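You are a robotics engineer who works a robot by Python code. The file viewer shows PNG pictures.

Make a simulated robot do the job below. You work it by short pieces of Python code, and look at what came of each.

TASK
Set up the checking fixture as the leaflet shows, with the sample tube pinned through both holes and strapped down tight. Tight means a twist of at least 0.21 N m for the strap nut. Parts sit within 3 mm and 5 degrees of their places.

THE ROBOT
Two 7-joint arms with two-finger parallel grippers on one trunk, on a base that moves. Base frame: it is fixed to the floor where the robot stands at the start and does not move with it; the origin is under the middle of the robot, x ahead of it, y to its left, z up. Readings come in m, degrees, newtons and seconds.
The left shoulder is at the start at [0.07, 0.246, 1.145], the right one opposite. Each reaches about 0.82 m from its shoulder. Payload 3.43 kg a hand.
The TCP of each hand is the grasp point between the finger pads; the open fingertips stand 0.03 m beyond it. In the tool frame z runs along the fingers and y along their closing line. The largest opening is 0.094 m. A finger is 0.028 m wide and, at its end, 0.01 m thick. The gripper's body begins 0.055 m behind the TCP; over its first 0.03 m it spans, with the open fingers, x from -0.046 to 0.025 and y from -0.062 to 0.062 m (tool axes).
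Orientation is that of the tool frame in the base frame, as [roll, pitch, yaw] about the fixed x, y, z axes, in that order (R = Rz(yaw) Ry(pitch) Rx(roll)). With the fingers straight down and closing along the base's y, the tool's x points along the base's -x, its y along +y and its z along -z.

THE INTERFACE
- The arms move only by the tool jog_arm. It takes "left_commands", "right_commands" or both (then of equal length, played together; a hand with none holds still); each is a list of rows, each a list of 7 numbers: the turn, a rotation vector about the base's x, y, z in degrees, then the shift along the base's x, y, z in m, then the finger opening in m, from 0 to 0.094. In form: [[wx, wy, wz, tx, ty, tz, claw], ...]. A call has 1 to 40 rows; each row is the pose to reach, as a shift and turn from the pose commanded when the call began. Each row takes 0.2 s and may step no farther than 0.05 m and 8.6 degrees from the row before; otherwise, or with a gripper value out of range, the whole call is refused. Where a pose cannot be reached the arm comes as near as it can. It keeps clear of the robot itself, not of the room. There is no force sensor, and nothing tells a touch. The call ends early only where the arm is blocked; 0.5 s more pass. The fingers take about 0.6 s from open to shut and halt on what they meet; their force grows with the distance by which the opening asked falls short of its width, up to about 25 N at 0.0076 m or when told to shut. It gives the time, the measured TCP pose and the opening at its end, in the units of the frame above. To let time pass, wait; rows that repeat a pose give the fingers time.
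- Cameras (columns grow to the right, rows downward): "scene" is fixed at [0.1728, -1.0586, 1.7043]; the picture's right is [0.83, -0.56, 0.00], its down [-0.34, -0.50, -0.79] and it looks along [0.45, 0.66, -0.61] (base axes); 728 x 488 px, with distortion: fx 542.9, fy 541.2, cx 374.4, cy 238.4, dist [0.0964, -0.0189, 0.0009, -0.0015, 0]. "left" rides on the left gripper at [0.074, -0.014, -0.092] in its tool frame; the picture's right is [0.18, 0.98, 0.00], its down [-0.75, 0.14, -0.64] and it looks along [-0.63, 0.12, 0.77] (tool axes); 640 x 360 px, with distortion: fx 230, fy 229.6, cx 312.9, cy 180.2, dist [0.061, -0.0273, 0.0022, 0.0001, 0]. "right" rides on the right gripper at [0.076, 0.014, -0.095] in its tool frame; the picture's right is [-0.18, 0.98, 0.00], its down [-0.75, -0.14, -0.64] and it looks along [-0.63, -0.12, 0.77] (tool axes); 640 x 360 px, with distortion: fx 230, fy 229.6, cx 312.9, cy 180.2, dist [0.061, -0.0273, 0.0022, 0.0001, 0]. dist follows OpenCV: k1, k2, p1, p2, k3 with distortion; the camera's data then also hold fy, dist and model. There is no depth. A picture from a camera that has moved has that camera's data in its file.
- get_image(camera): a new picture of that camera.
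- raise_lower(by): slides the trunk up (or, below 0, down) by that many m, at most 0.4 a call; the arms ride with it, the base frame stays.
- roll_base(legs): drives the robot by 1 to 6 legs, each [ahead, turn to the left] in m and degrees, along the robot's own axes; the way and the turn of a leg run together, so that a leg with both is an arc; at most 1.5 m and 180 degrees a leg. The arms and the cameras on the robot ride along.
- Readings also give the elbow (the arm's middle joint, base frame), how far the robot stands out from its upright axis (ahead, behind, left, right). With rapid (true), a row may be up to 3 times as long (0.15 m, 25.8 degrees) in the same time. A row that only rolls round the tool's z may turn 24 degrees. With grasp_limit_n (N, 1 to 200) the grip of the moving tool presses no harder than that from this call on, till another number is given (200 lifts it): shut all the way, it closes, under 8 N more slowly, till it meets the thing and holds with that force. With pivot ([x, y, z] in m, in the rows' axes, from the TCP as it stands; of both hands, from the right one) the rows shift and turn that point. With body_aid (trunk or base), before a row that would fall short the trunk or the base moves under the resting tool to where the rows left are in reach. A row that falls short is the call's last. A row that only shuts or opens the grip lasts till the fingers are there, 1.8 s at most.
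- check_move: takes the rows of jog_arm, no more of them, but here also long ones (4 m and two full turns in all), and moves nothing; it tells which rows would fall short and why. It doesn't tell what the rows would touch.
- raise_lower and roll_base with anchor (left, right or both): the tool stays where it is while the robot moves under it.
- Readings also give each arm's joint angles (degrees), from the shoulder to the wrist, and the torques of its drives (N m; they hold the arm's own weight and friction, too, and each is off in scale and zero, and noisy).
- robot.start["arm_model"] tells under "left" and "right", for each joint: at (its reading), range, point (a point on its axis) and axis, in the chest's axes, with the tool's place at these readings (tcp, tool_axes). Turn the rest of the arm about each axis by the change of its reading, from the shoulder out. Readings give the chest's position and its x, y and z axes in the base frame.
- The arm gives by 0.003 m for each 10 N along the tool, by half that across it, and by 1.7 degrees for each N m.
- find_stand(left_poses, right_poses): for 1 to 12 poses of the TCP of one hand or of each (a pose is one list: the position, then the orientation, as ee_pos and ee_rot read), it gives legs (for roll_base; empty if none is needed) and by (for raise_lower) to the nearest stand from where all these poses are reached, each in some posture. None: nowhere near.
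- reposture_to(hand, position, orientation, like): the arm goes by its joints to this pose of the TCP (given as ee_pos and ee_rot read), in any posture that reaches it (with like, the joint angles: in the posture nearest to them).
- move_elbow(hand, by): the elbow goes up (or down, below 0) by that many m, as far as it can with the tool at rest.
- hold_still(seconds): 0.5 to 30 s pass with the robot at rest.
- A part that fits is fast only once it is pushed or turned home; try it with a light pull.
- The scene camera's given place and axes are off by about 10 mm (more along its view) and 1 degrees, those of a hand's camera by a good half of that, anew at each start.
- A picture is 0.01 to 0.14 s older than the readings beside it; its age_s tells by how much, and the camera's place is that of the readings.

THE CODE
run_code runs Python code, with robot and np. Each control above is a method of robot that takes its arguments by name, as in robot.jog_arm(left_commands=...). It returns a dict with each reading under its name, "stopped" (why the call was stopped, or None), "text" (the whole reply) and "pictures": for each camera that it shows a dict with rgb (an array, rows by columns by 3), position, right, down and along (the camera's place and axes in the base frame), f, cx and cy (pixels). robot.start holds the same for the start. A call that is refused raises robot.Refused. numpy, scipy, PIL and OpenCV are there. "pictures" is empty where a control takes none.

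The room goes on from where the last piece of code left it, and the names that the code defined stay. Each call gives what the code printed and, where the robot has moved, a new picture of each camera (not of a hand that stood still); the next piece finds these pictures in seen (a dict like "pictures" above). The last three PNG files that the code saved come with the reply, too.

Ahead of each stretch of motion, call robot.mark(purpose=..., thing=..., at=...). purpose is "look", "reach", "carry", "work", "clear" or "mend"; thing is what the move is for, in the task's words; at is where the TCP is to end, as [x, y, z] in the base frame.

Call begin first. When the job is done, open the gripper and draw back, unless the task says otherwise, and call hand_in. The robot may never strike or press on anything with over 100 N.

Request:
begin()

```text
The code runs in /workdir/runs/start0.
clock: 0.0
left_ee_pos: [0.2295, 0.1852, 1.2299]
left_ee_rot: [-179.8, 0.1, -179.9]
left_grip_width: 0.094
left_joint angles: [162.7, 60.2, 76.9, 129.3, 19.8, -133.9, 123.5]
left_joint torques: [5.23, -4.35, 2.79, -6.34, 0.04, 0.02, -0.03]
left_elbow: [0.1268, 0.4836, 1.3031]
right_ee_pos: [0.3582, -0.0222, 1.2347]
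right_ee_rot: [-180.0, -0.1, -179.9]
right_grip_width: 0.0941
right_joint angles: [137.5, 23.5, 86.3, 97.0, 92.4, 123.6, -146.9]
right_joint torques: [9.14, 1.68, 7.16, -4.91, 0.1, 0.03, 0.01]
right_elbow: [0.257, -0.3333, 1.3473]
trunk travel left (down, up): [-0.725, 0.115]
robot x, y, heading: [0.0016, 0.0025, -0.3]
stands out: [0.416, 0.272, 0.55, 0.396]
chest position: [-0.0008, -0.0001, 1.1462]
chest axes: [[1.0, 0.0, -0.0001], [0.0, 1.0, -0.0001], [0.0001, 0.0001, 1.0]]
at 0 s; pictures: scene, right, left
```

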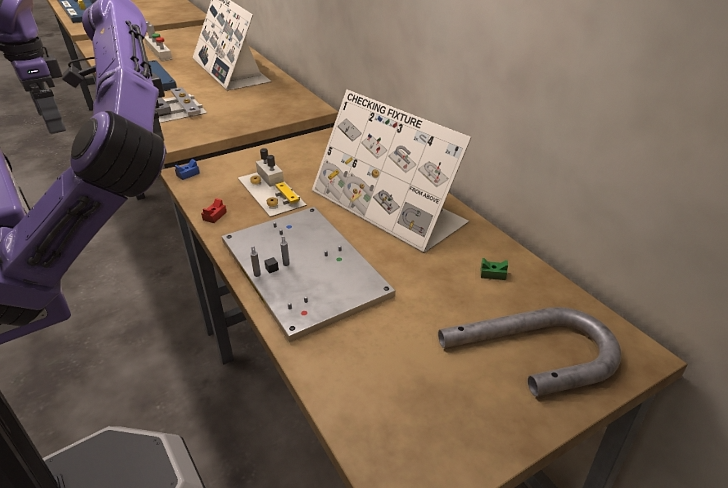

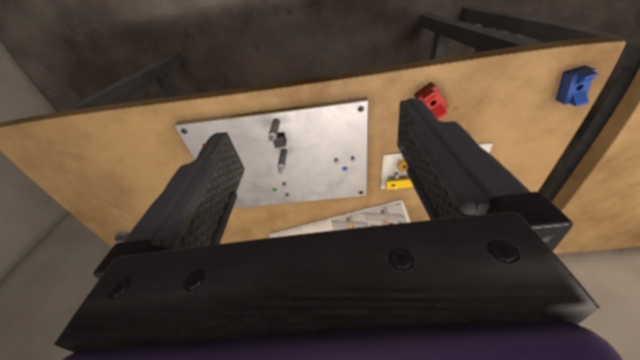

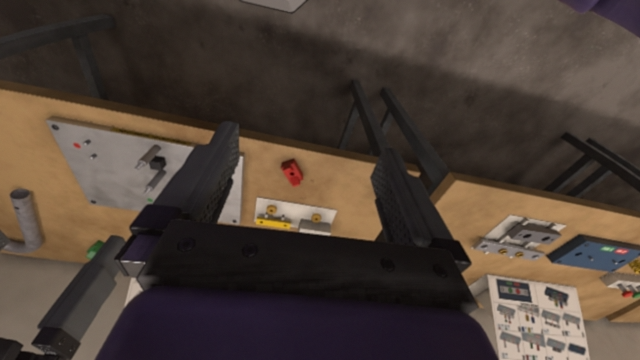

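```python
import cv2, json
from PIL import Image
print(robot.start.keys())
for k,v in robot.start['pictures'].items():
    print(k,{a:(b if a!='rgb' else b.shape) for a,b in v.items()})
print(robot.start['arm_model'])
print(robot.start['text'])
def crop(pic,box,s,name):
    im=Image.fromarray(pic['rgb']).crop(box)
    im=im.resize((int(im.width*s),int(im.height*s)),Image.LANCZOS); im.save(name)
P0=robot.start['pictures']
crop(P0['scene'],(300,80,480,260),6,'a.png')
crop(P0['scene'],(160,130,410,345),5,'b.png')
crop(P0['scene'],(420,240,650,410),5,'c.png')
```

```text
dict_keys(['stopped', 'text', 'clock', 'left_ee_pos', 'left_ee_rot', 'left_grip_width', 'left_joint angles', 'left_joint torques', 'left_elbow', 'right_ee_pos', 'right_ee_rot', 'right_grip_width', 'right_joint angles', 'right_joint torques', 'right_elbow', 'trunk travel left (down, up)', 'robot x, y, heading', 'stands out', 'chest position', 'chest axes', 'pictures', 'arm_model'])
scene {'position': array([ 0.1728, -1.0586,  1.7043]), 'right': array([ 0.8272, -0.5619,  0.    ]), 'down': array([-0.3422, -0.5037, -0.7932]), 'along': array([ 0.4457,  0.6561, -0.6089]), 'f': 542.9, 'cx': 374.4, 'cy': 238.4, 'fy': 541.2, 'dist': array([ 0.0964, -0.0189,  0.0009, -0.0015,  0.    ]), 'model': 'radial', 'age_s': 0.111, 'rgb': (488, 728, 3)}
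right {'position': array([ 0.2817, -0.0085,  1.3281]), 'right': array([ 1.843e-01,  9.829e-01, -3.000e-04]), 'down': array([ 0.7551, -0.1414,  0.6402]), 'along': array([ 0.6292, -0.1182, -0.7682]), 'f': 230.0, 'cx': 312.9, 'cy': 180.2, 'fy': 229.6, 'dist': array([ 0.061 , -0.0273,  0.0022,  0.0001,  0.    ]), 'model': 'radial', 'age_s': 0.127, 'rgb': (360, 640, 3)}
left {'position': array([0.1528, 0.1714, 1.3217]), 'right': array([-0.1856,  0.9826, -0.0028]), 'down': array([0.7528, 0.144 , 0.6423]), 'along': array([ 0.6316,  0.1171, -0.7665]), 'f': 230.0, 'cx': 312.9, 'cy': 180.2, 'fy': 229.6, 'dist': array([ 0.061 , -0.0273,  0.0022,  0.0001,  0.    ]), 'model': 'radial', 'age_s': 0.106, 'rgb': (360, 640, 3)}
{'left': {'at': [162.69, 60.22, 76.94, 129.32, 19.84, -133.87, 123.51], 'range': [[-66.0, 170.0], [-23.0, 147.0], [-147.0, 147.0], [2.0, 144.0], [-164.0, 164.0], [-164.0, 164.0], [-172.0, 172.0]], 'point': [[0.0699, 0.177, 0.0001], [0.0699, 0.2462, 0.0001], [0.0827, 0.3216, 0.0413], [0.1265, 0.4831, 0.1594], [0.1674, 0.395, 0.2133], [0.2283, 0.1848, 0.2751], [0.2284, 0.1847, 0.2201]], 'axis': [[0.0, -1.0, -0.0001], [-0.9547, 0.0, 0.2975], [-0.1478, -0.8679, -0.4743], [0.8717, 0.1123, -0.4771], [-0.2679, 0.9243, -0.2719], [-0.7233, 0.4781, 0.4983], [-0.0011, 0.0023, 1.0]], 'slides': [False, False, False, False, False, False, False], 'tcp': [0.2285, 0.1844, 0.0851], 'tool_axes': [[-1.0, -0.0016, -0.0011], [-0.0016, 1.0, -0.0023], [0.0011, -0.0023, -1.0]]}, 'right': {'at': [137.51, 23.46, 86.31, 97.0, 92.43, 123.58, -146.94], 'range': [[-66.0, 170.0], [-23.0, 147.0], [-147.0, 147.0], [2.0, 144.0], [-164.0, 164.0], [-164.0, 164.0], [-172.0, 172.0]], 'point': [[0.0699, -0.1772, 0.0001], [0.0699, -0.2464, 0.0001], [0.1237, -0.281, 0.0588], [0.2586, -0.3345, 0.2033], [0.3035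, -0.2405, 0.2418], [0.3576, -0.0228, 0.2794], [0.3576, -0.0228, 0.2244]], 'axis': [[0.0, -1.0, -0.0001], [0.7375, 0.0001, -0.6754], [0.6196, -0.3982, 0.6764], [-0.7186, 0.059, 0.6929], [0.2379, 0.9571, 0.1653], [-0.4727, 0.7263, -0.4991], [-0.0007, 0.001, -1.0]], 'slides': [False, False, False, False, False, False, False], 'tcp': [0.3575, -0.0226, 0.0894], 'tool_axes': [[-1.0, 0.0001, 0.0007], [0.0001, 1.0, 0.001], [-0.0007, 0.001, -1.0]]}}
clock: 0.0
left_ee_pos: [0.2295, 0.1852, 1.2299]
left_ee_rot: [-179.8, 0.1, -179.9]
left_grip_width: 0.094
left_joint angles: [162.7, 60.2, 76.9, 129.3, 19.8, -133.9, 123.5]
left_joint torques: [5.23, -4.35, 2.79, -6.34, 0.04, 0.02, -0.03]
left_elbow: [0.1268, 0.4836, 1.3031]
right_ee_pos: [0.3582, -0.0222, 1.2347]
right_ee_rot: [-180.0, -0.1, -179.9]
right_grip_width: 0.0941
right_joint angles: [137.5, 23.5, 86.3, 97.0, 92.4, 123.6, -146.9]
right_joint torques: [9.14, 1.68, 7.16, -4.91, 0.1, 0.03, 0.01]
right_elbow: [0.257, -0.3333, 1.3473]
trunk travel left (down, up): [-0.725, 0.115]
robot x, y, heading: [0.0016, 0.0025, -0.3]
stands out: [0.416, 0.272, 0.55, 0.396]
chest position: [-0.0008, -0.0001, 1.1462]
chest axes: [[1.0, 0.0, -0.0001], [0.0, 1.0, -0.0001], [0.0001, 0.0001, 1.0]]
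at 0 s; pictures: a.png, b.png, c.png
```

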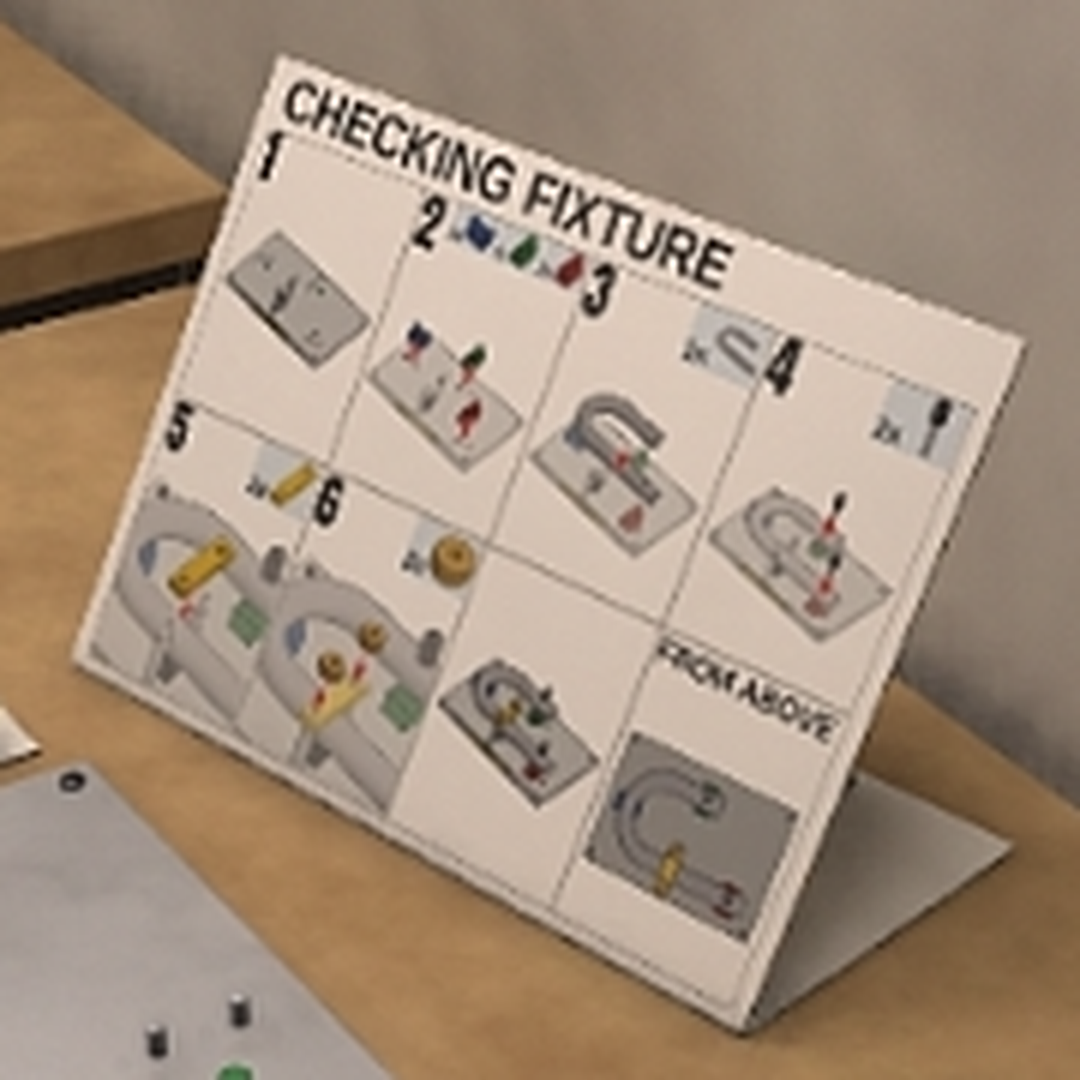

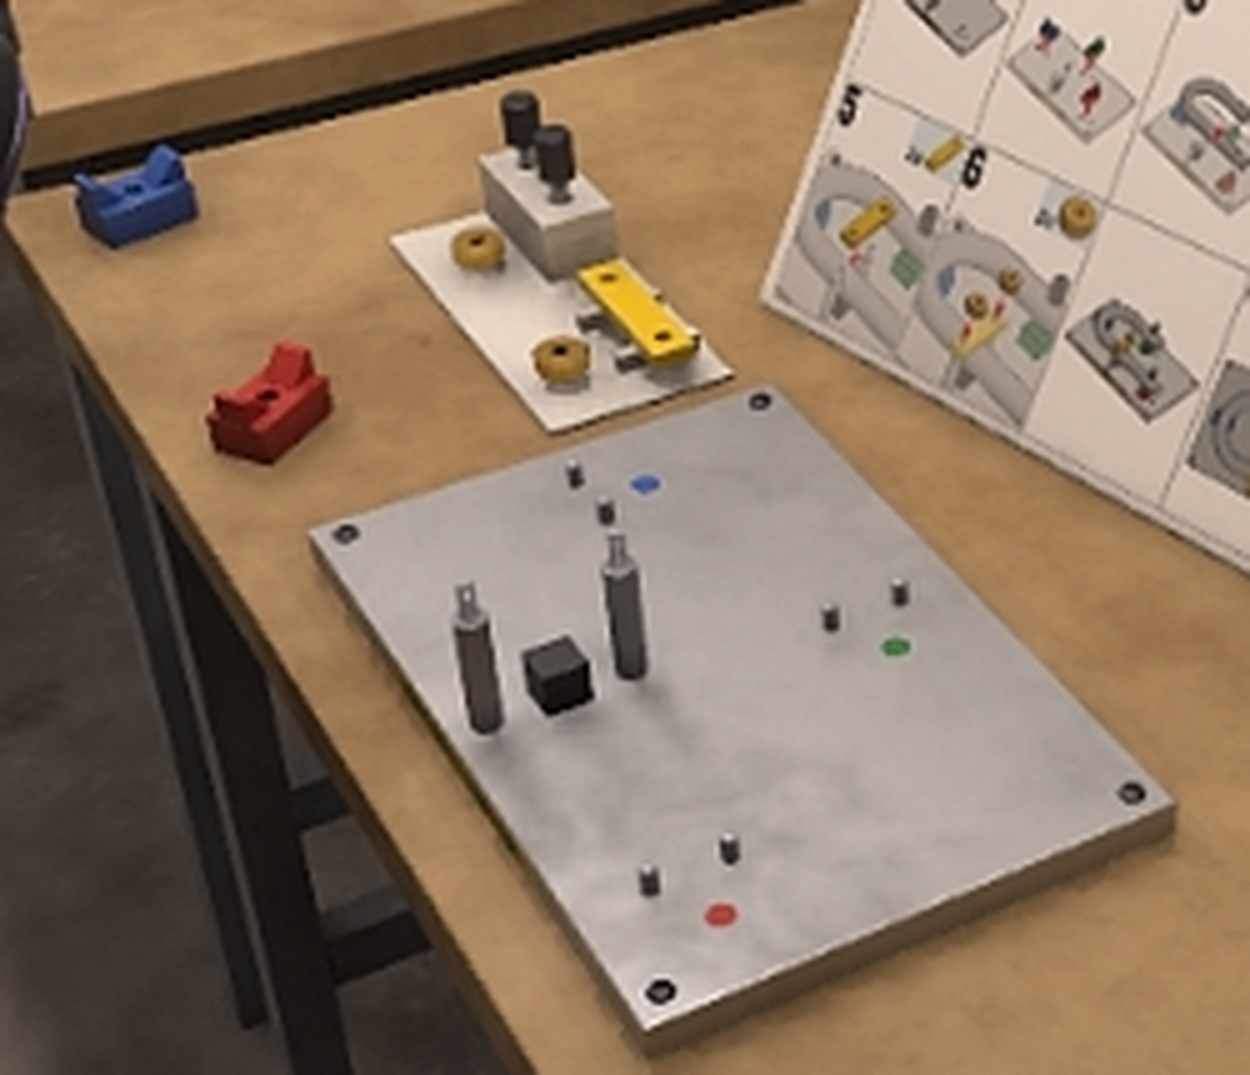

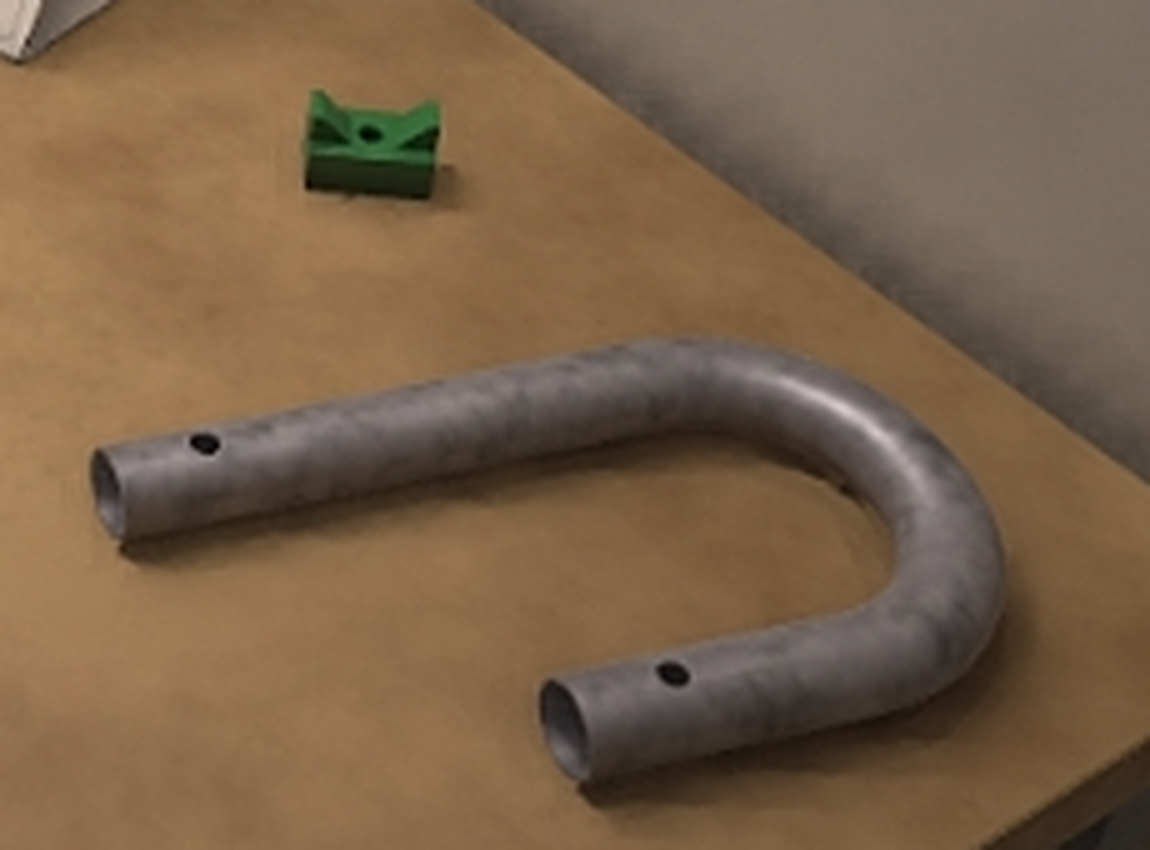

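```python
from scipy.spatial.transform import Rotation as Rot
from scipy.optimize import least_squares
np.set_printoptions(precision=4,suppress=True,linewidth=160)
def KD(p): return np.array([[p['f'],0,p['cx']],[0,p['fy'],p['cy']],[0,0,1.]]),np.array(p['dist'],float)
def Rc(p):
    M=np.array([p['right'],p['down'],p['along']],float).T
    U,_,Vt=np.linalg.svd(M); return U@Vt
def proj(p,X):
    X=np.atleast_2d(np.array(X,float)); K,D=KD(p)
    Xc=(X-p['position'])@Rc(p)
    uv,_=cv2.projectPoints(Xc,np.zeros(3),np.zeros(3),K,D); return uv.reshape(-1,2)
def ray(p,uv):
    K,D=KD(p); n=cv2.undistortPointsIter(np.array(uv,float).reshape(-1,1,2),K,D,None,None,(3,100,1e-10)).reshape(-1,2)
    d=np.c_[n,np.ones(len(n))]@Rc(p).T; return d/np.linalg.norm(d,axis=1)[:,None]
def onz(p,uv,z):
    d=ray(p,uv); t=(z-p['position'][2])/d[:,2]; return p['position']+d*t[:,None]
def tri(obs):
    A=np.zeros((3,3));b=np.zeros(3)
    for p,uv in obs:
        d=ray(p,uv)[0];M=np.eye(3)-np.outer(d,d);A+=M;b+=M@p['position']
    X=np.linalg.solve(A,b); return X,[ (proj(p,X)[0]-uv).round(1) for p,uv in obs]
def zoom(pic,box,s,name,pts=None,grid=10,gain=1.0,gamma=1.0):
    # pixel centres at integer coords
    x0,y0,x1,y1=box
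    a=pic['rgb'].astype(np.float32)
    M=np.array([[s,0,-(x0-0.5)*s-0.5],[0,s,-(y0-0.5)*s-0.5]])
    im=cv2.warpAffine(a,M,(int((x1-x0)*s),int((y1-y0)*s)),flags=cv2.INTER_CUBIC)
    im=np.ascontiguousarray((255*np.clip(im*gain/255,0,1)**gamma).astype(np.uint8))
    f=lambda u,v:(int(round(((u-x0+0.5)*s-0.5))),int(round(((v-y0+0.5)*s-0.5))))
    if grid:
        for u in range((x0//grid+1)*grid,x1,grid):
            X,_=f(u,0); cv2.line(im,(X,0),(X,8),(0,255,255),1); cv2.putText(im,str(u),(X-12,20),0,0.38,(0,255,255),1)
        for v in range((y0//grid+1)*grid,y1,grid):
            _,Y=f(0,v); cv2.line(im,(0,Y),(8,Y),(0,255,255),1); cv2.putText(im,str(v),(10,Y+4),0,0.38,(0,255,255),1)
    if pts is not None:
        for u,v in np.array(pts).reshape(-1,2):
            if abs(u)<5000 and abs(v)<5000: cv2.circle(im,f(u,v),1,(255,0,255),-1)
    Image.fromarray(im).save(name)
zoom(P0['right'],(160,70,440,240),5,'a.png',grid=20)
zoom(P0['left'],(0,100,350,270),4,'b.png',grid=20)
# rectify leaflet
src=np.float32([[346.3,88.8],[470.5,136.2],[424,251.5],[311.5,190]])
H=cv2.getPerspectiveTransform(src,np.float32([[0,0],[1400,0],[1400,1000],[0,1000]]))
Image.fromarray(cv2.warpPerspective(P0['scene']['rgb'],H,(1400,1000),flags=cv2.INTER_LANCZOS4)).save('c.png')
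```

```text
at 0 s; pictures: a.png, b.png, c.png
```

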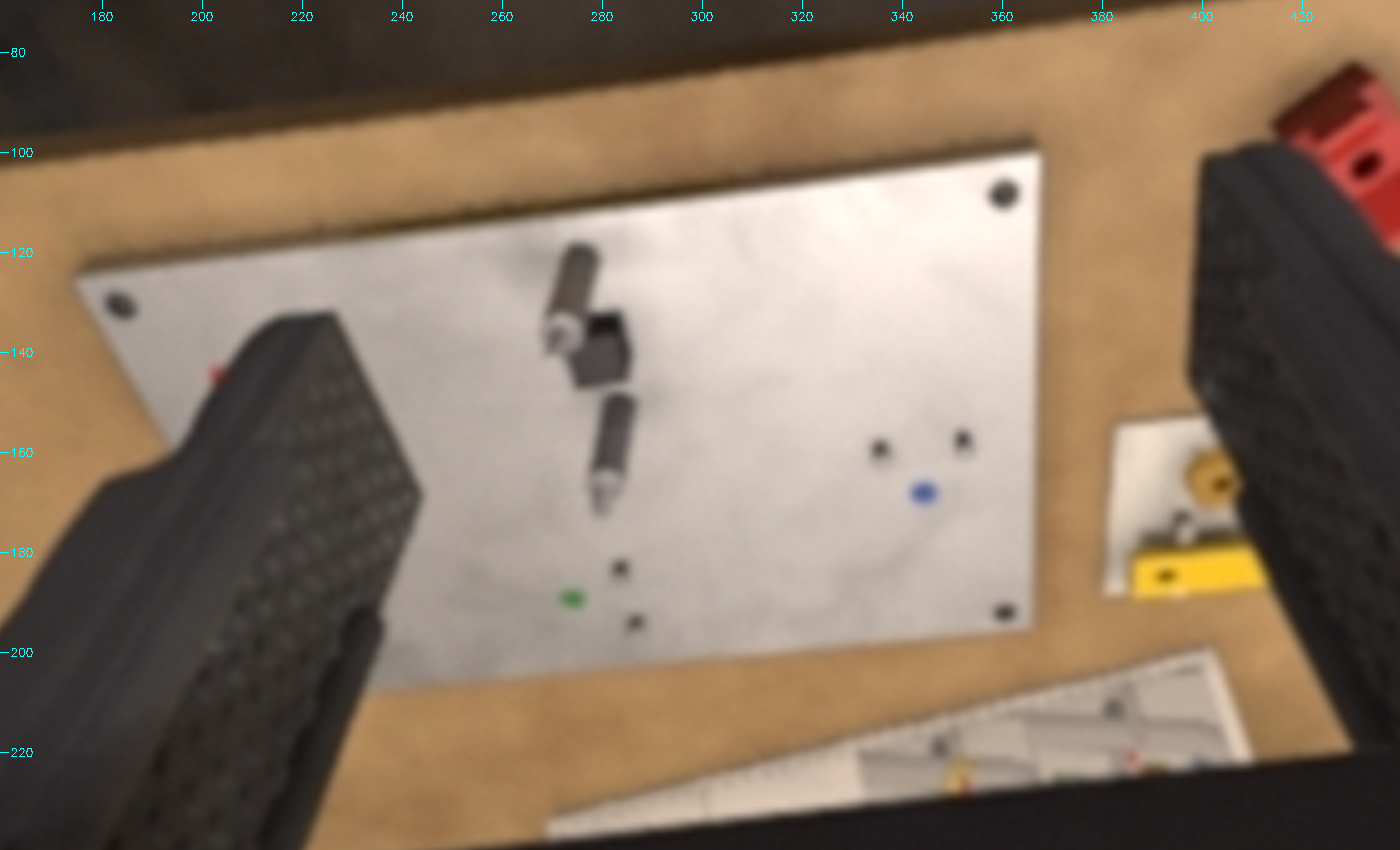

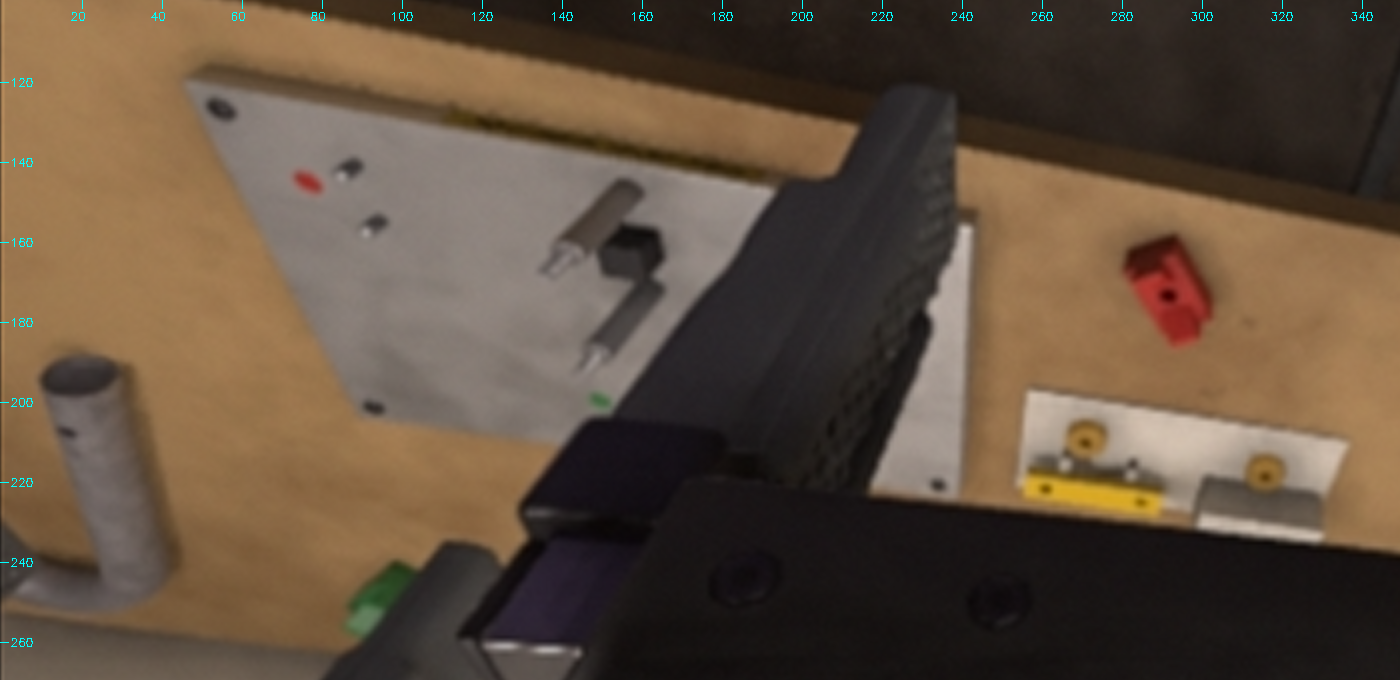

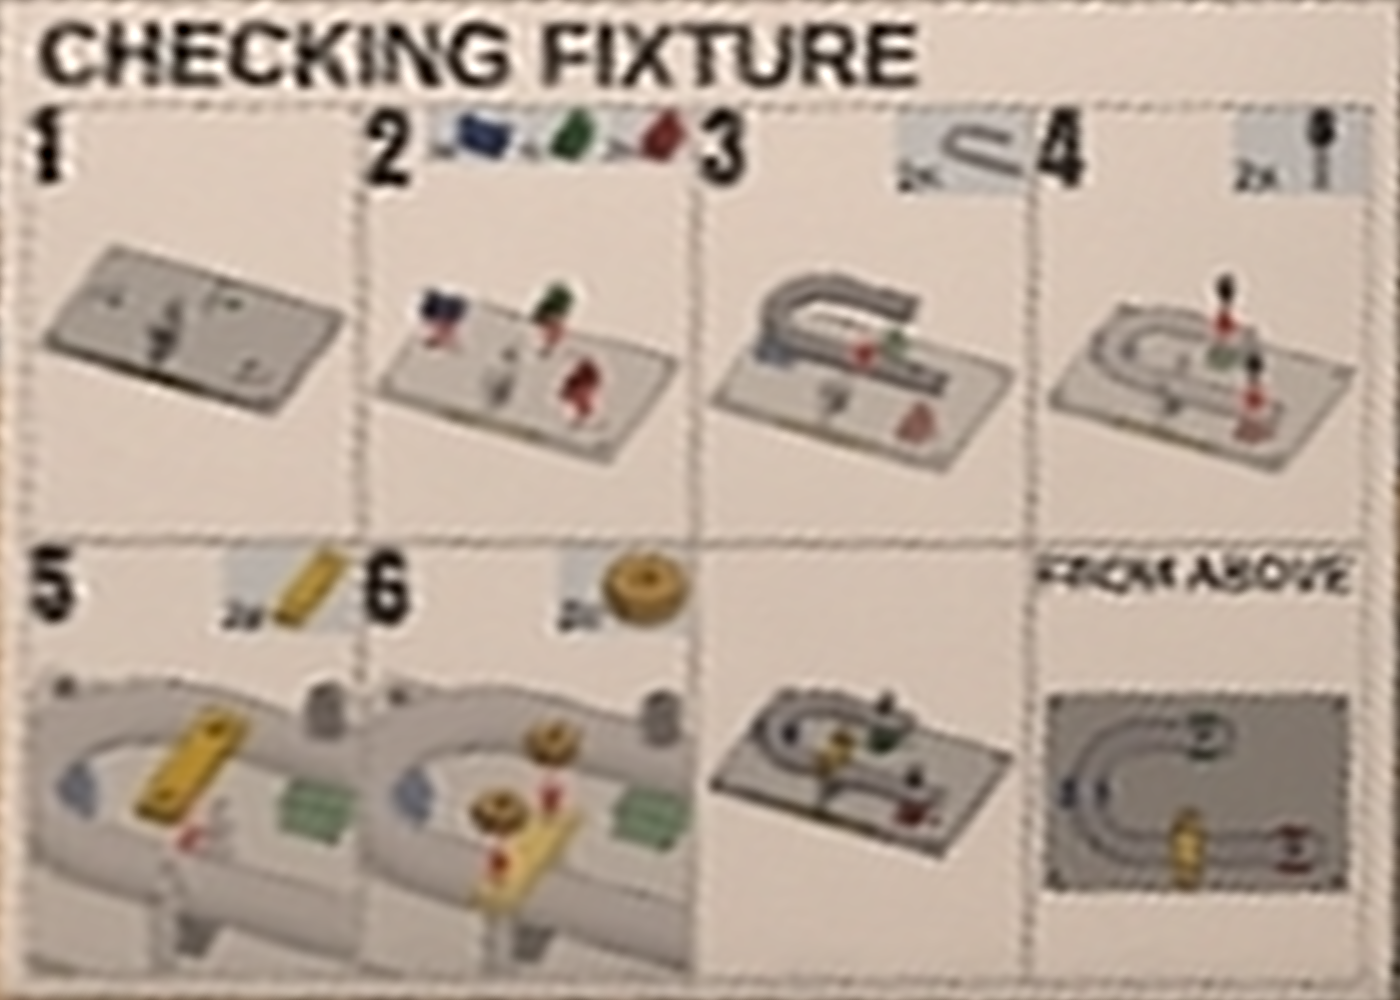

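```python
def cv_(box,s): return lambda X,Y:(box[0]+(X+0.5)/s-0.5,box[1]+(Y+0.5)/s-0.5)
S=cv_((160,130),5);Rr=cv_((160,70),5);L=cv_((0,100),4);S2=cv_((420,240),5)
sc,rc,lc=P0['scene'],P0['right'],P0['left']
obs0={'sNL':[(sc,S(345,534)),(rc,Rr(1004,193))],
'sFL':[(sc,S(760,401)),(rc,Rr(1005,612)),(lc,L(938,485))],
'sFR':[(sc,S(1132,793)),(lc,L(373,407))],
'sNR':[(sc,S(661,992)),(rc,Rr(120,305)),(lc,L(221,108))],
'dB':[(sc,S(646,484)),(rc,Rr(923,492))],
'dG':[(sc,S(896,647)),(rc,Rr(572,598)),(lc,L(600,400))],
'dR':[(sc,S(720,915)),(lc,L(308,182))],
'redhole':[(sc,S(270,396)),(rc,Rr(1366,163)),(lc,L(1168,295))],
'nut1':[(sc,S(560,351)),(rc,Rr(1220,484)),(lc,L(1085,442))],
'nut2':[(sc,S(478,240)),(lc,L(1265,475))],
'strap1':[(sc,S(663,336)),(rc,Rr(1166,576)),(lc,L(1045,488))],
'strap2':[(sc,S(608,277)),(lc,L(1141,502))],
'studN':[(sc,S(464,586)),(lc,L(546,270))],
'studF':[(sc,S(615,538)),(lc,L(584,368)),(rc,Rr(600,508))],
'tubeL':[(sc,S2(205,443)),(lc,L(67,432))],
'bluehole':[(sc,S(135,189)),(rc,(579,88))],
}
for k,o in obs0.items(): print(k,*tri(o))
```

```text
sNL [0.4847 0.0516 0.8716] [array([ 0.2, -0.1]), array([-0. , -0.2])]
sFL [0.7159 0.0398 0.874 ] [array([ 0.6, -1.1]), array([ 0.1, -0.4]), array([-0.2, -0.8])]
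sFR [ 0.7038 -0.3255  0.8703] [array([ 0.5, -0.9]), array([-0.1, -0.9])]
sNR [ 0.4711 -0.3189  0.8741] [array([ 0.5, -0.5]), array([4.3, 1.8]), array([-5.1, -3.5])]
dB [0.6284 0.0043 0.8733] [array([ 0.3, -0.4]), array([-0.1, -0.5])]
dG [ 0.6674 -0.1813  0.8727] [array([ 0.6, -0.4]), array([1.8, 0.1]), array([-2. , -1.1])]
dR [ 0.5158 -0.289   0.8713] [array([ 1.2, -1.6]), array([-0.3, -1.9])]
redhole [0.4989 0.1853 0.8795] [array([ 0.1, -1.7]), array([-2.2,  1.5]), array([ 1., -2.])]
nut1 [0.6481 0.1437 0.8753] [array([ 0.5, -1.4]), array([-0.8, -0.5]), array([ 0.3, -0.8])]
nut2 [0.6585 0.2742 0.8759] [array([ 0.3, -0.8]), array([-0.1, -0.8])]
strap1 [0.6989 0.1189 0.8799] [array([ 0.4, -1.3]), array([-0.7, -0.6]), array([ 0.3, -0.6])]
strap2 [0.6998 0.1885 0.8807] [array([ 0.3, -0.8]), array([-0.1, -0.9])]
studN [ 0.4856 -0.1181  0.9515] [array([ 0.8, -1.1]), array([-0.2, -1.5])]
studF [ 0.5558 -0.1246  0.9498] [array([ 0.6, -0.1]), array([-2.9, -1. ]), array([ 2.6, -0.1])]
tubeL [ 0.7502 -0.5217  0.8853] [array([ 0.3, -0.7]), array([-0. , -0.6])]
bluehole [0.5223 0.4621 0.8641] [array([ 0.9, -1.1]), array([-0.5, -2.2])]
at 0 s; pictures: none, as the robot has not moved
```

```python
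def ortho(p,xr,yr,z,res,name=None,grid=0.05,pts=None,gamma=1.0,gain=1.0):
    # view from above: up = +x, left = +y
    xs=np.arange(xr[1],xr[0],-res); ys=np.arange(yr[1],yr[0],-res)
    Y,X=np.meshgrid(ys,xs); P=np.c_[X.ravel(),Y.ravel(),np.full(X.size,z)]
    Xc=(P-p['position'])@Rc(p); K,D=KD(p)
    x=Xc[:,0]/Xc[:,2];y=Xc[:,1]/Xc[:,2];r2=x*x+y*y
    k=1+D[0]*r2+D[1]*r2*r2
    u=K[0,0]*(x*k+2*D[2]*x*y+D[3]*(r2+2*x*x))+K[0,2]; v=K[1,1]*(y*k+D[2]*(r2+2*y*y)+2*D[3]*x*y)+K[1,2]
    bad=(Xc[:,2]<=0)|(r2>3.0); u[bad]=-10
    im=cv2.remap(p['rgb'],u.reshape(X.shape).astype(np.float32),v.reshape(X.shape).astype(np.float32),cv2.INTER_CUBIC)
    if name is None: return im
    im=np.ascontiguousarray((255*np.clip(im*gain/255.,0,1)**gamma).astype(np.uint8))
    if grid:
        for gx in np.arange(np.ceil(xr[0]/grid)*grid,xr[1],grid):
            r=int(round((xr[1]-gx)/res)); cv2.line(im,(0,r),(10,r),(0,255,255),1); cv2.putText(im,'%.3f'%gx,(12,r+4),0,0.38,(0,255,255),1)
        for gy in np.arange(np.ceil(yr[0]/grid)*grid,yr[1],grid):
            c=int(round((yr[1]-gy)/res)); cv2.line(im,(c,0),(c,10),(0,255,255),1); cv2.putText(im,'%.3f'%gy,(c-18,22),0,0.38,(0,255,255),1)
    if pts is not None:
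        for q in pts: cv2.circle(im,(int(round((yr[1]-q[1])/res)),int(round((xr[1]-q[0])/res))),1,(255,0,255),-1)
    Image.fromarray(im).save(name)
ortho(sc,(0.35,1.15),(-0.95,0.6),0.872,0.001,'a.png')
print(onz(sc,[S2(370,133),S2(673,674),S2(205,443)],0.885))
print(onz(sc,[S(574,485),S(606,520),S(830,628),S(900,602),S(650,890),S(730,858),S(486,725),S(630,672)],0.872))
```

```text
[[ 0.9412 -0.4184  0.885 ]
 [ 0.815  -0.7044  0.885 ]
 [ 0.7486 -0.5225  0.885 ]]
[[ 0.5968  0.0248  0.872 ]
 [ 0.5968 -0.0117  0.872 ]
 [ 0.6469 -0.1508  0.872 ]
 [ 0.6853 -0.1526  0.872 ]
 [ 0.4936 -0.2621  0.872 ]
 [ 0.5312 -0.2641  0.872 ]
 [ 0.4808 -0.1232  0.872 ]
 [ 0.5524 -0.1263  0.872 ]]
at 0 s; pictures: a.png
```

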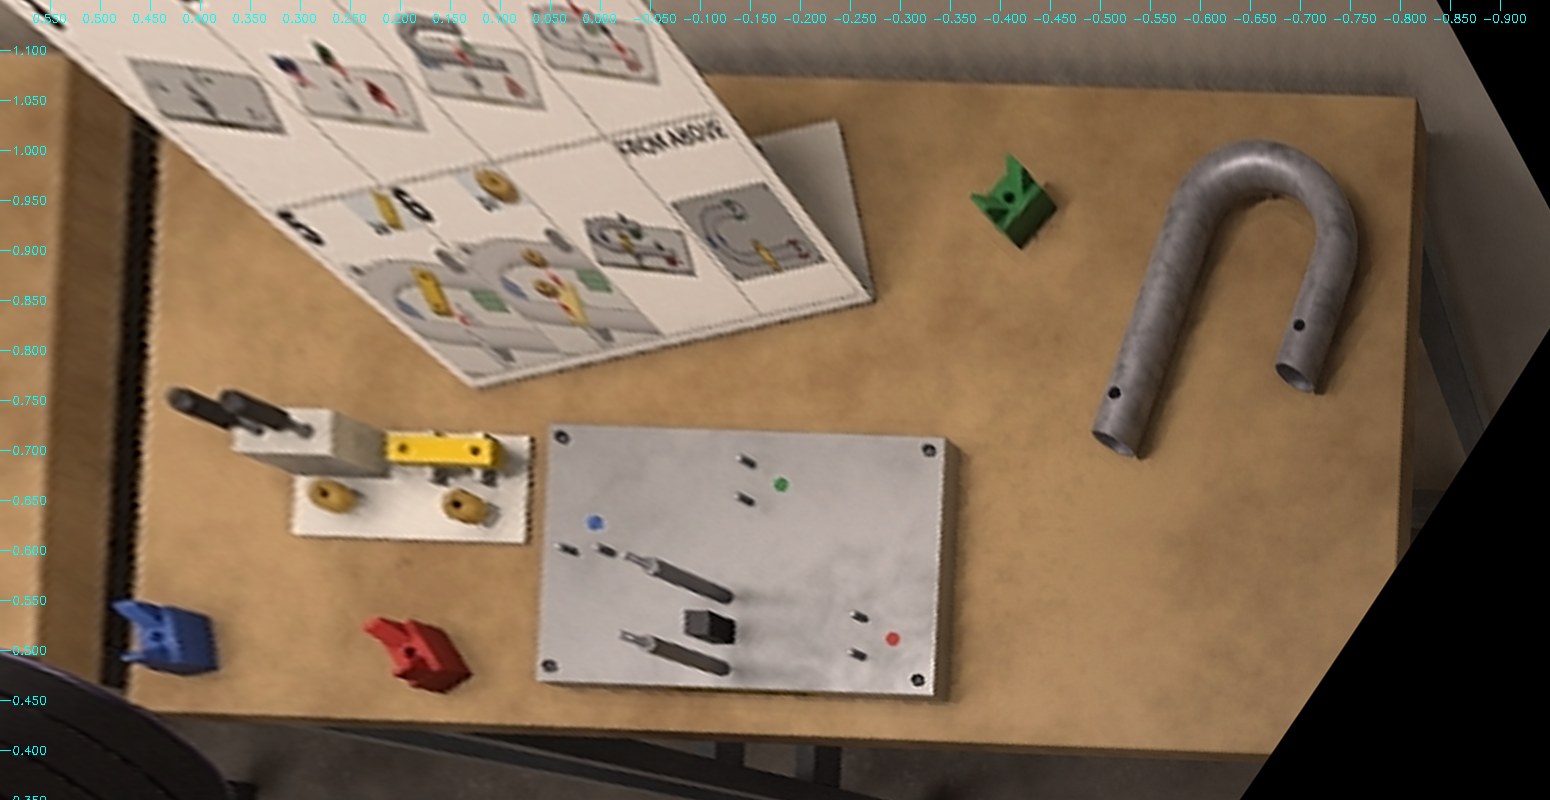

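```python
for z in (0.15,0.2,0.25,0.3,0.35): print(z,onz(sc,[(110,427),(172,433),(45,460),(203,487)],z)[:,:2].round(3).tolist(), onz(lc,[(243,2),(293,12),(305,0)],z)[:,:2].round(3).tolist())
def pose(x,y,z,yaw=180,pitch=0,roll=180): return [x,y,z,roll,pitch,yaw]
def fs(**k):
    try:
        r=robot.find_stand(**k); print(r['text'])
    except Exception as e: print('E',e)
fs(right_poses=[pose(0.941,-0.418,0.89)])
fs(right_poses=[pose(0.941,-0.418,0.89),pose(0.9,-0.57,0.89),pose(0.666,-0.152,0.9),pose(0.52,-0.08,0.92)])
fs(left_poses=[pose(0.52,0.46,0.89),pose(0.5,0.185,0.89),pose(0.597,0.006,0.9),pose(0.512,-0.263,0.9),pose(0.666,-0.152,0.98),pose(0.7,0.28,0.95)])
zoom(sc,(0,0,364,488),2.5,'a.png',grid=50,gamma=0.6,pts=proj(sc,[[0,0,z] for z in np.arange(0,1.3,0.1)]+[[x,0,0.0] for x in np.arange(0,0.8,0.1)]))
zoom(lc,(0,0,640,360),2.2,'b.png',grid=50,gamma=0.55)
zoom(rc,(0,0,640,360),2.2,'c.png',grid=50,gamma=0.55)
```

```text
0.15 [[0.067, 0.273], [0.217, 0.139], [-0.111, 0.268], [0.236, -0.085]] [[0.261, -0.094], [0.254, 0.105], [0.208, 0.147]]
0.2 [[0.071, 0.23], [0.216, 0.101], [-0.102, 0.226], [0.234, -0.116]] [[0.256, -0.082], [0.25, 0.108], [0.206, 0.148]]
0.25 [[0.074, 0.188], [0.214, 0.062], [-0.093, 0.183], [0.232, -0.147]] [[0.252, -0.071], [0.246, 0.111], [0.203, 0.149]]
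0.3 [[0.077, 0.145], [0.213, 0.024], [-0.084, 0.14], [0.23, -0.179]] [[0.247, -0.06], [0.241, 0.113], [0.201, 0.15]]
0.35 [[0.081, 0.102], [0.211, -0.015], [-0.074, 0.098], [0.228, -0.21]] [[0.242, -0.049], [0.237, 0.116], [0.199, 0.151]]
legs: [[0.0, 9.5], [0.4562, 0.0], [0.0, -9.5]]
by: 0.0
legs: [[0.0, -36.9], [0.375, 0.0], [0.0, 51.9]]
by: 0.0
legs: [[0.0, -45.0], [0.2121, 0.0], [0.0, 45.0]]
by: 0.0
at 0 s; pictures: scene, a.png, b.png, c.png
```

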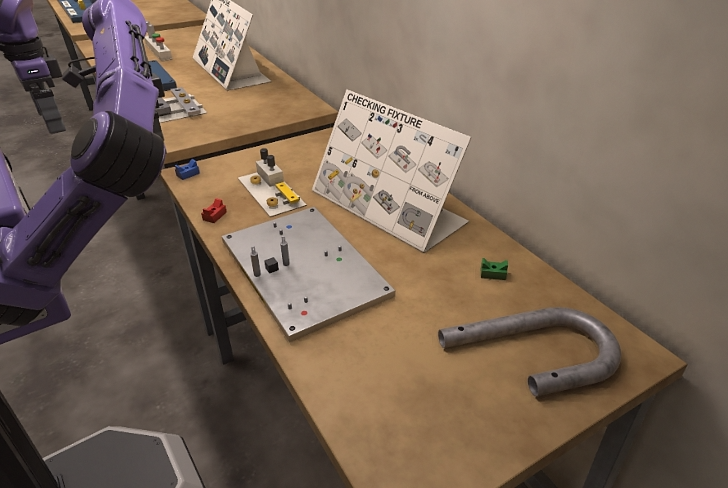

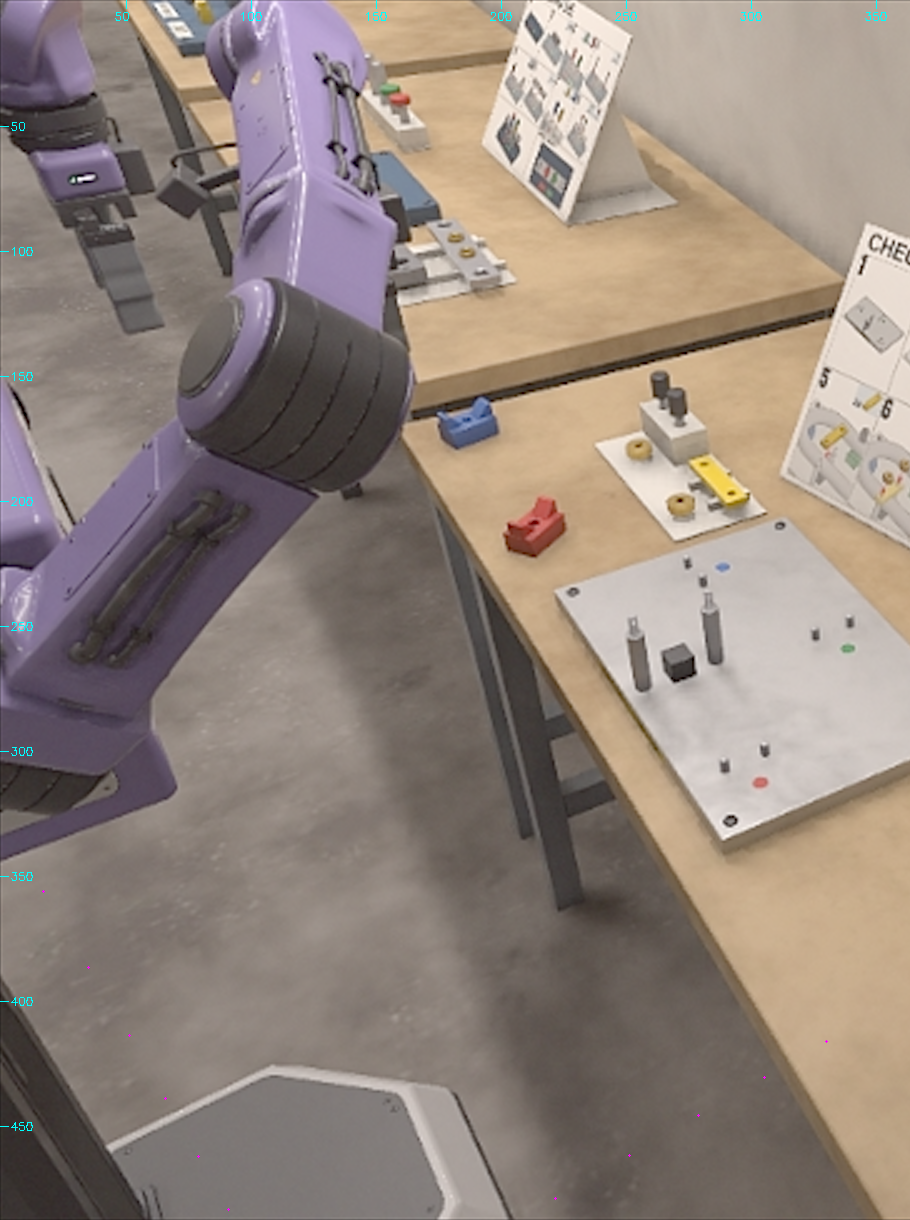

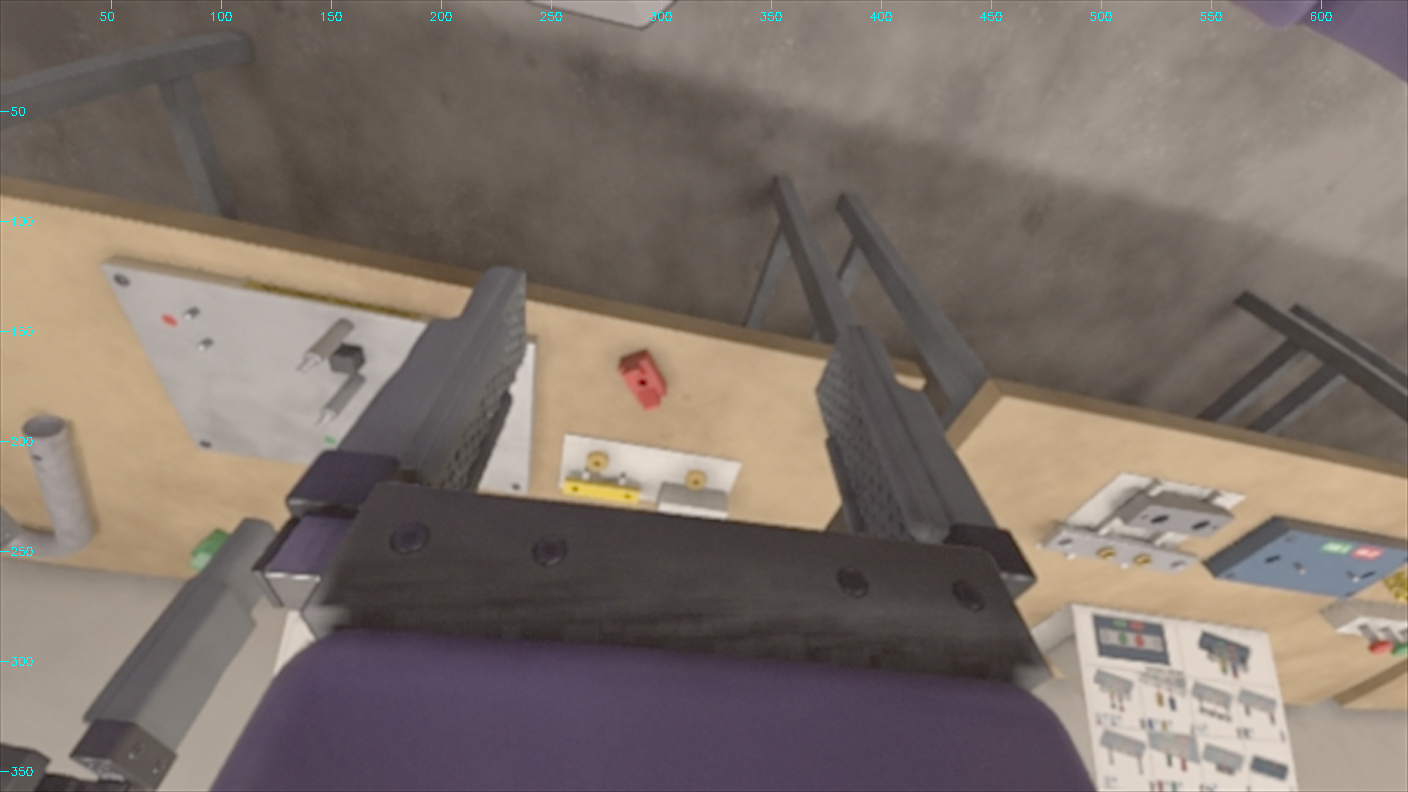

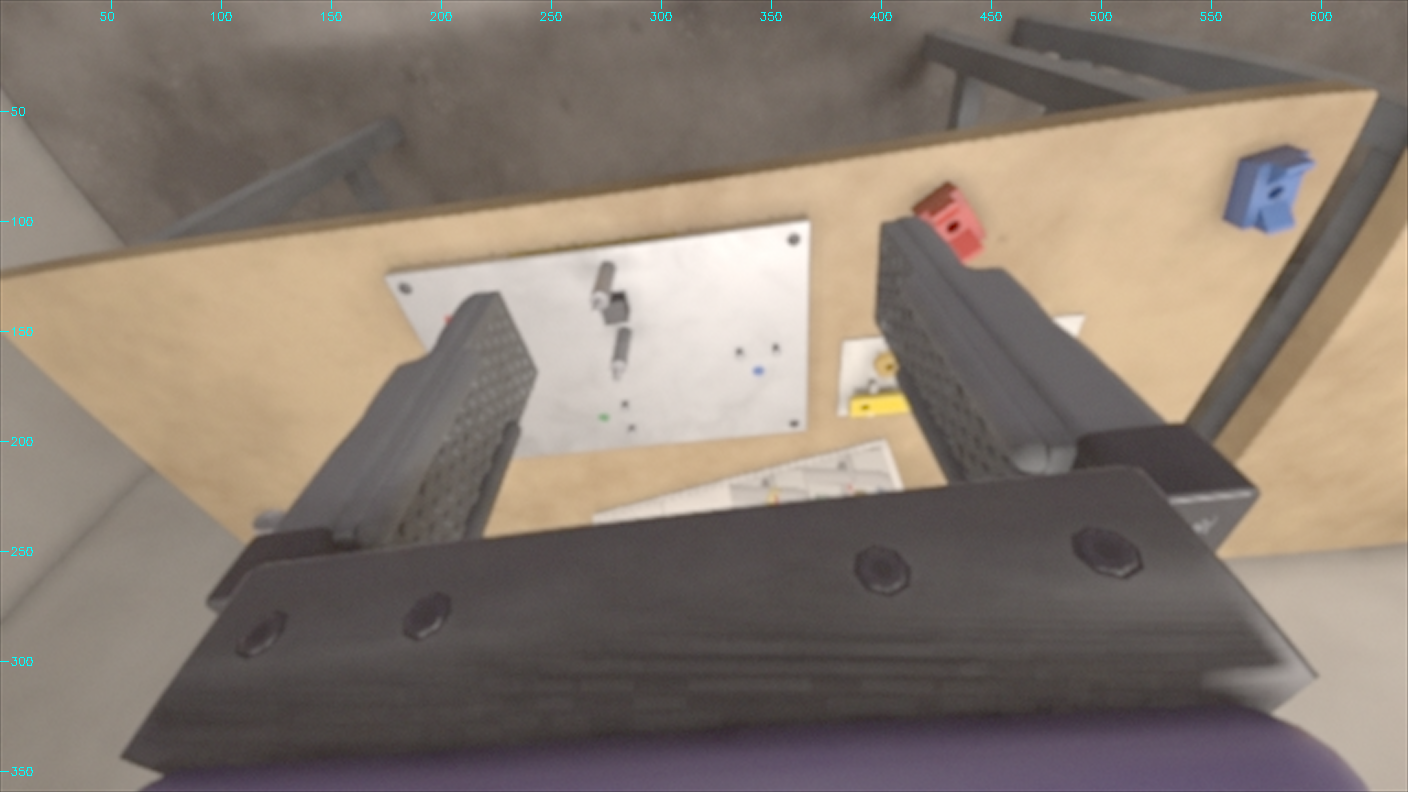

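```python
AM=robot.start['arm_model']
def fk(h,q):
    m=AM[h]; R=np.eye(3); t=np.zeros(3); pts=[];axs=[]
    for i in range(7):
        a=np.array(m['axis'][i]);a=a/np.linalg.norm(a);p=np.array(m['point'][i])
        pts.append(R@p+t);axs.append(R@a)
        th=np.radians(q[i]-m['at'][i]);Kx=np.array([[0,-a[2],a[1]],[a[2],0,-a[0]],[-a[1],a[0],0]])
        Ri=np.eye(3)+np.sin(th)*Kx+(1-np.cos(th))*Kx@Kx
        t=R@(p-Ri@p)+t; R=R@Ri
    return R@np.array(m['tcp'])+t, R@np.array(m['tool_axes']).T, np.array(pts),np.array(axs)
def Rz(d): return Rot.from_euler('z',d,degrees=True).as_matrix()
def Rtool(yaw,pitch=0,roll=180): return Rot.from_euler('xyz',[roll,pitch,yaw],degrees=True).as_matrix()
def ik(h,p,R,q0,base=(0,0,0),cz=1.1462,it=60):
    Rb=Rz(base[2]); pc=Rb.T@(np.array(p)-[base[0],base[1],cz]); Rt=Rb.T@R
    q=np.array(q0,float); lo,hi=np.array(AM[h]['range']).T
    for _ in range(it):
        t,Rq,P,A=fk(h,q); e=np.r_[pc-t,0.3*Rot.from_matrix(Rt@Rq.T).as_rotvec()]
        if np.linalg.norm(e)<2e-4:break
        J=np.r_[np.cross(A,t-P).T,0.3*A.T]
        W=np.clip(np.minimum(q-lo,hi-q)/25,0.02,1)
        Jw=J*W; dq=np.degrees(W*(Jw.T@np.linalg.solve(Jw@Jw.T+1e-4*np.eye(6),e)))
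        dq*=min(1,10/np.abs(dq).max()); q=np.clip(q+dq,lo,hi)
    t,Rq,P,A=fk(h,q)
    return q,np.linalg.norm(e),Rb@P[3]+[base[0],base[1],cz]
qL=robot.start['left_joint angles'];qR=robot.start['right_joint angles']
B=(0.2,-0.15,20)
def track(h,q,p0,y0,p1,y1,B,n=15):
    for s in np.linspace(0,1,n):
        q,e,el=ik(h,np.array(p0)*(1-s)+np.array(p1)*s,Rtool(y0*(1-s)+y1*s),q,B)
    return q,e,el
def startp(h,B): return Rz(B[2])@np.array(robot.start[h+'_ee_pos'])+[B[0],B[1],0]
for h,q0,T in (('left',qL,dict(blue=(0.52,0.46,0.89),red=(0.5,0.185,0.89),bP=(0.597,0.006,0.91),rP=(0.512,-0.263,0.91),pin=(0.7,0.28,0.97),gH=(0.666,-0.152,0.99),stud=(0.485,-0.12,0.98))),('right',qR,dict(green=(0.941,-0.418,0.89),tube=(0.9,-0.57,0.89),gP=(0.666,-0.152,0.91),tP=(0.52,-0.08,0.92)))):
    for k,p in T.items():
        for y in (90,180):
            q,e,el=track(h,q0,startp(h,B),180+B[2],p,y if h=='left' else y,B)
            print(h,k,y,q.round(0),round(e,3),el.round(2))
for y in (-0.15,-0.1,-0.05,0): 
    d=ray(sc,[(0,390),(55,487),(70,316),(0,343),(30,215)]); t=(y-sc['position'][1])/d[:,1]; print(y,(sc['position']+d*t[:,None])[:,[0,2]].round(3).tolist())
```

```text
left blue 90 [113.  69.  49.  87. -56. -86. -72.] 0.0 [0.21 0.39 1.18]
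left blue 180 [120.  67.  41.  87. -53. -82.  16.] 0.0 [0.21 0.39 1.19]
left red 90 [107.  61.  60. 127. -67. -87. -21.] 0.0 [0.25 0.39 1.18]
left red 180 [119.  56.  46. 127. -66. -78.  66.] 0.0 [0.26 0.38 1.22]
left bP 90 [101.  21.  72. 105. -58. -88.  -3.] 0.0 [0.41 0.27 1.19]
left bP 180 [117.  14.  56. 105. -49. -70.  76.] 0.0 [0.41 0.24 1.26]
left rP 90 [ 92. -22.  82.  86. -58. -98.  28.] 0.0 [0.47 0.07 1.15]
left rP 180 [ 94. -22.  81.  86. -57. -95. 116.] 0.0 [0.47 0.06 1.16]
left pin 90 [  98.   36.   79.   69.  -49. -105.  -44.] 0.0 [0.37 0.33 1.18]
left pin 180 [109.  32.  61.  69. -40. -94.  39.] 0.0 [0.37 0.32 1.22]
left gH 90 [ 104.  -12.   80.   69.  -41. -101.   -1.] 0.0 [0.47 0.12 1.21]
left gH 180 [118. -16.  65.  69. -26. -87.  77.] 0.0 [0.45 0.09 1.26]
left stud 90 [116.   6.  78. 117. -45. -84.  19.] 0.0 [0.43 0.2  1.27]
left stud 180 [138.  -1.  66. 117. -32. -63.  91.] 0.0 [0.38 0.14 1.35]
right green 90 [  95.   49.   63.   46.   82.   91. -102.] 0.0 [ 0.62 -0.47  1.15]
right green 180 [ 109.   54.   45.   64.   87.   78. -172.] 0.055 [ 0.6  -0.5   1.19]
right tube 90 [ 101.   64.   55.   49.   85.   89. -116.] 0.0 [ 0.57 -0.54  1.16]
right tube 180 [ 142.   63.    4.   73.   95.   64. -172.] 0.112 [ 0.54 -0.56  1.23]
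right gP 90 [104.  48.  67. 117.  67.  89. -30.] 0.0 [ 0.61 -0.47  1.19]
right gP 180 [ 107.   48.   64.  117.   69.   87. -119.] 0.0 [ 0.61 -0.47  1.2 ]
right tP 90 [105.  30.  71. 128.  68.  87.   1.] 0.0 [ 0.63 -0.38  1.21]
right tP 180 [107.  29.  69. 128.  70.  85. -89.] 0.0 [ 0.63 -0.38  1.21]
-0.15 [[-0.021, 0.868], [-0.031, 0.546], [0.12, 0.972], [0.014, 0.969], [0.132, 1.192]]
-0.1 [[-0.032, 0.822], [-0.043, 0.483], [0.117, 0.931], [0.005, 0.929], [0.129, 1.164]]
-0.05 [[-0.043, 0.775], [-0.054, 0.419], [0.114, 0.891], [-0.004, 0.888], [0.127, 1.136]]
0 [[-0.053, 0.729], [-0.065, 0.355], [0.112, 0.851], [-0.013, 0.848], [0.125, 1.108]]
at 0 s; pictures: none, as the robot has not moved
```

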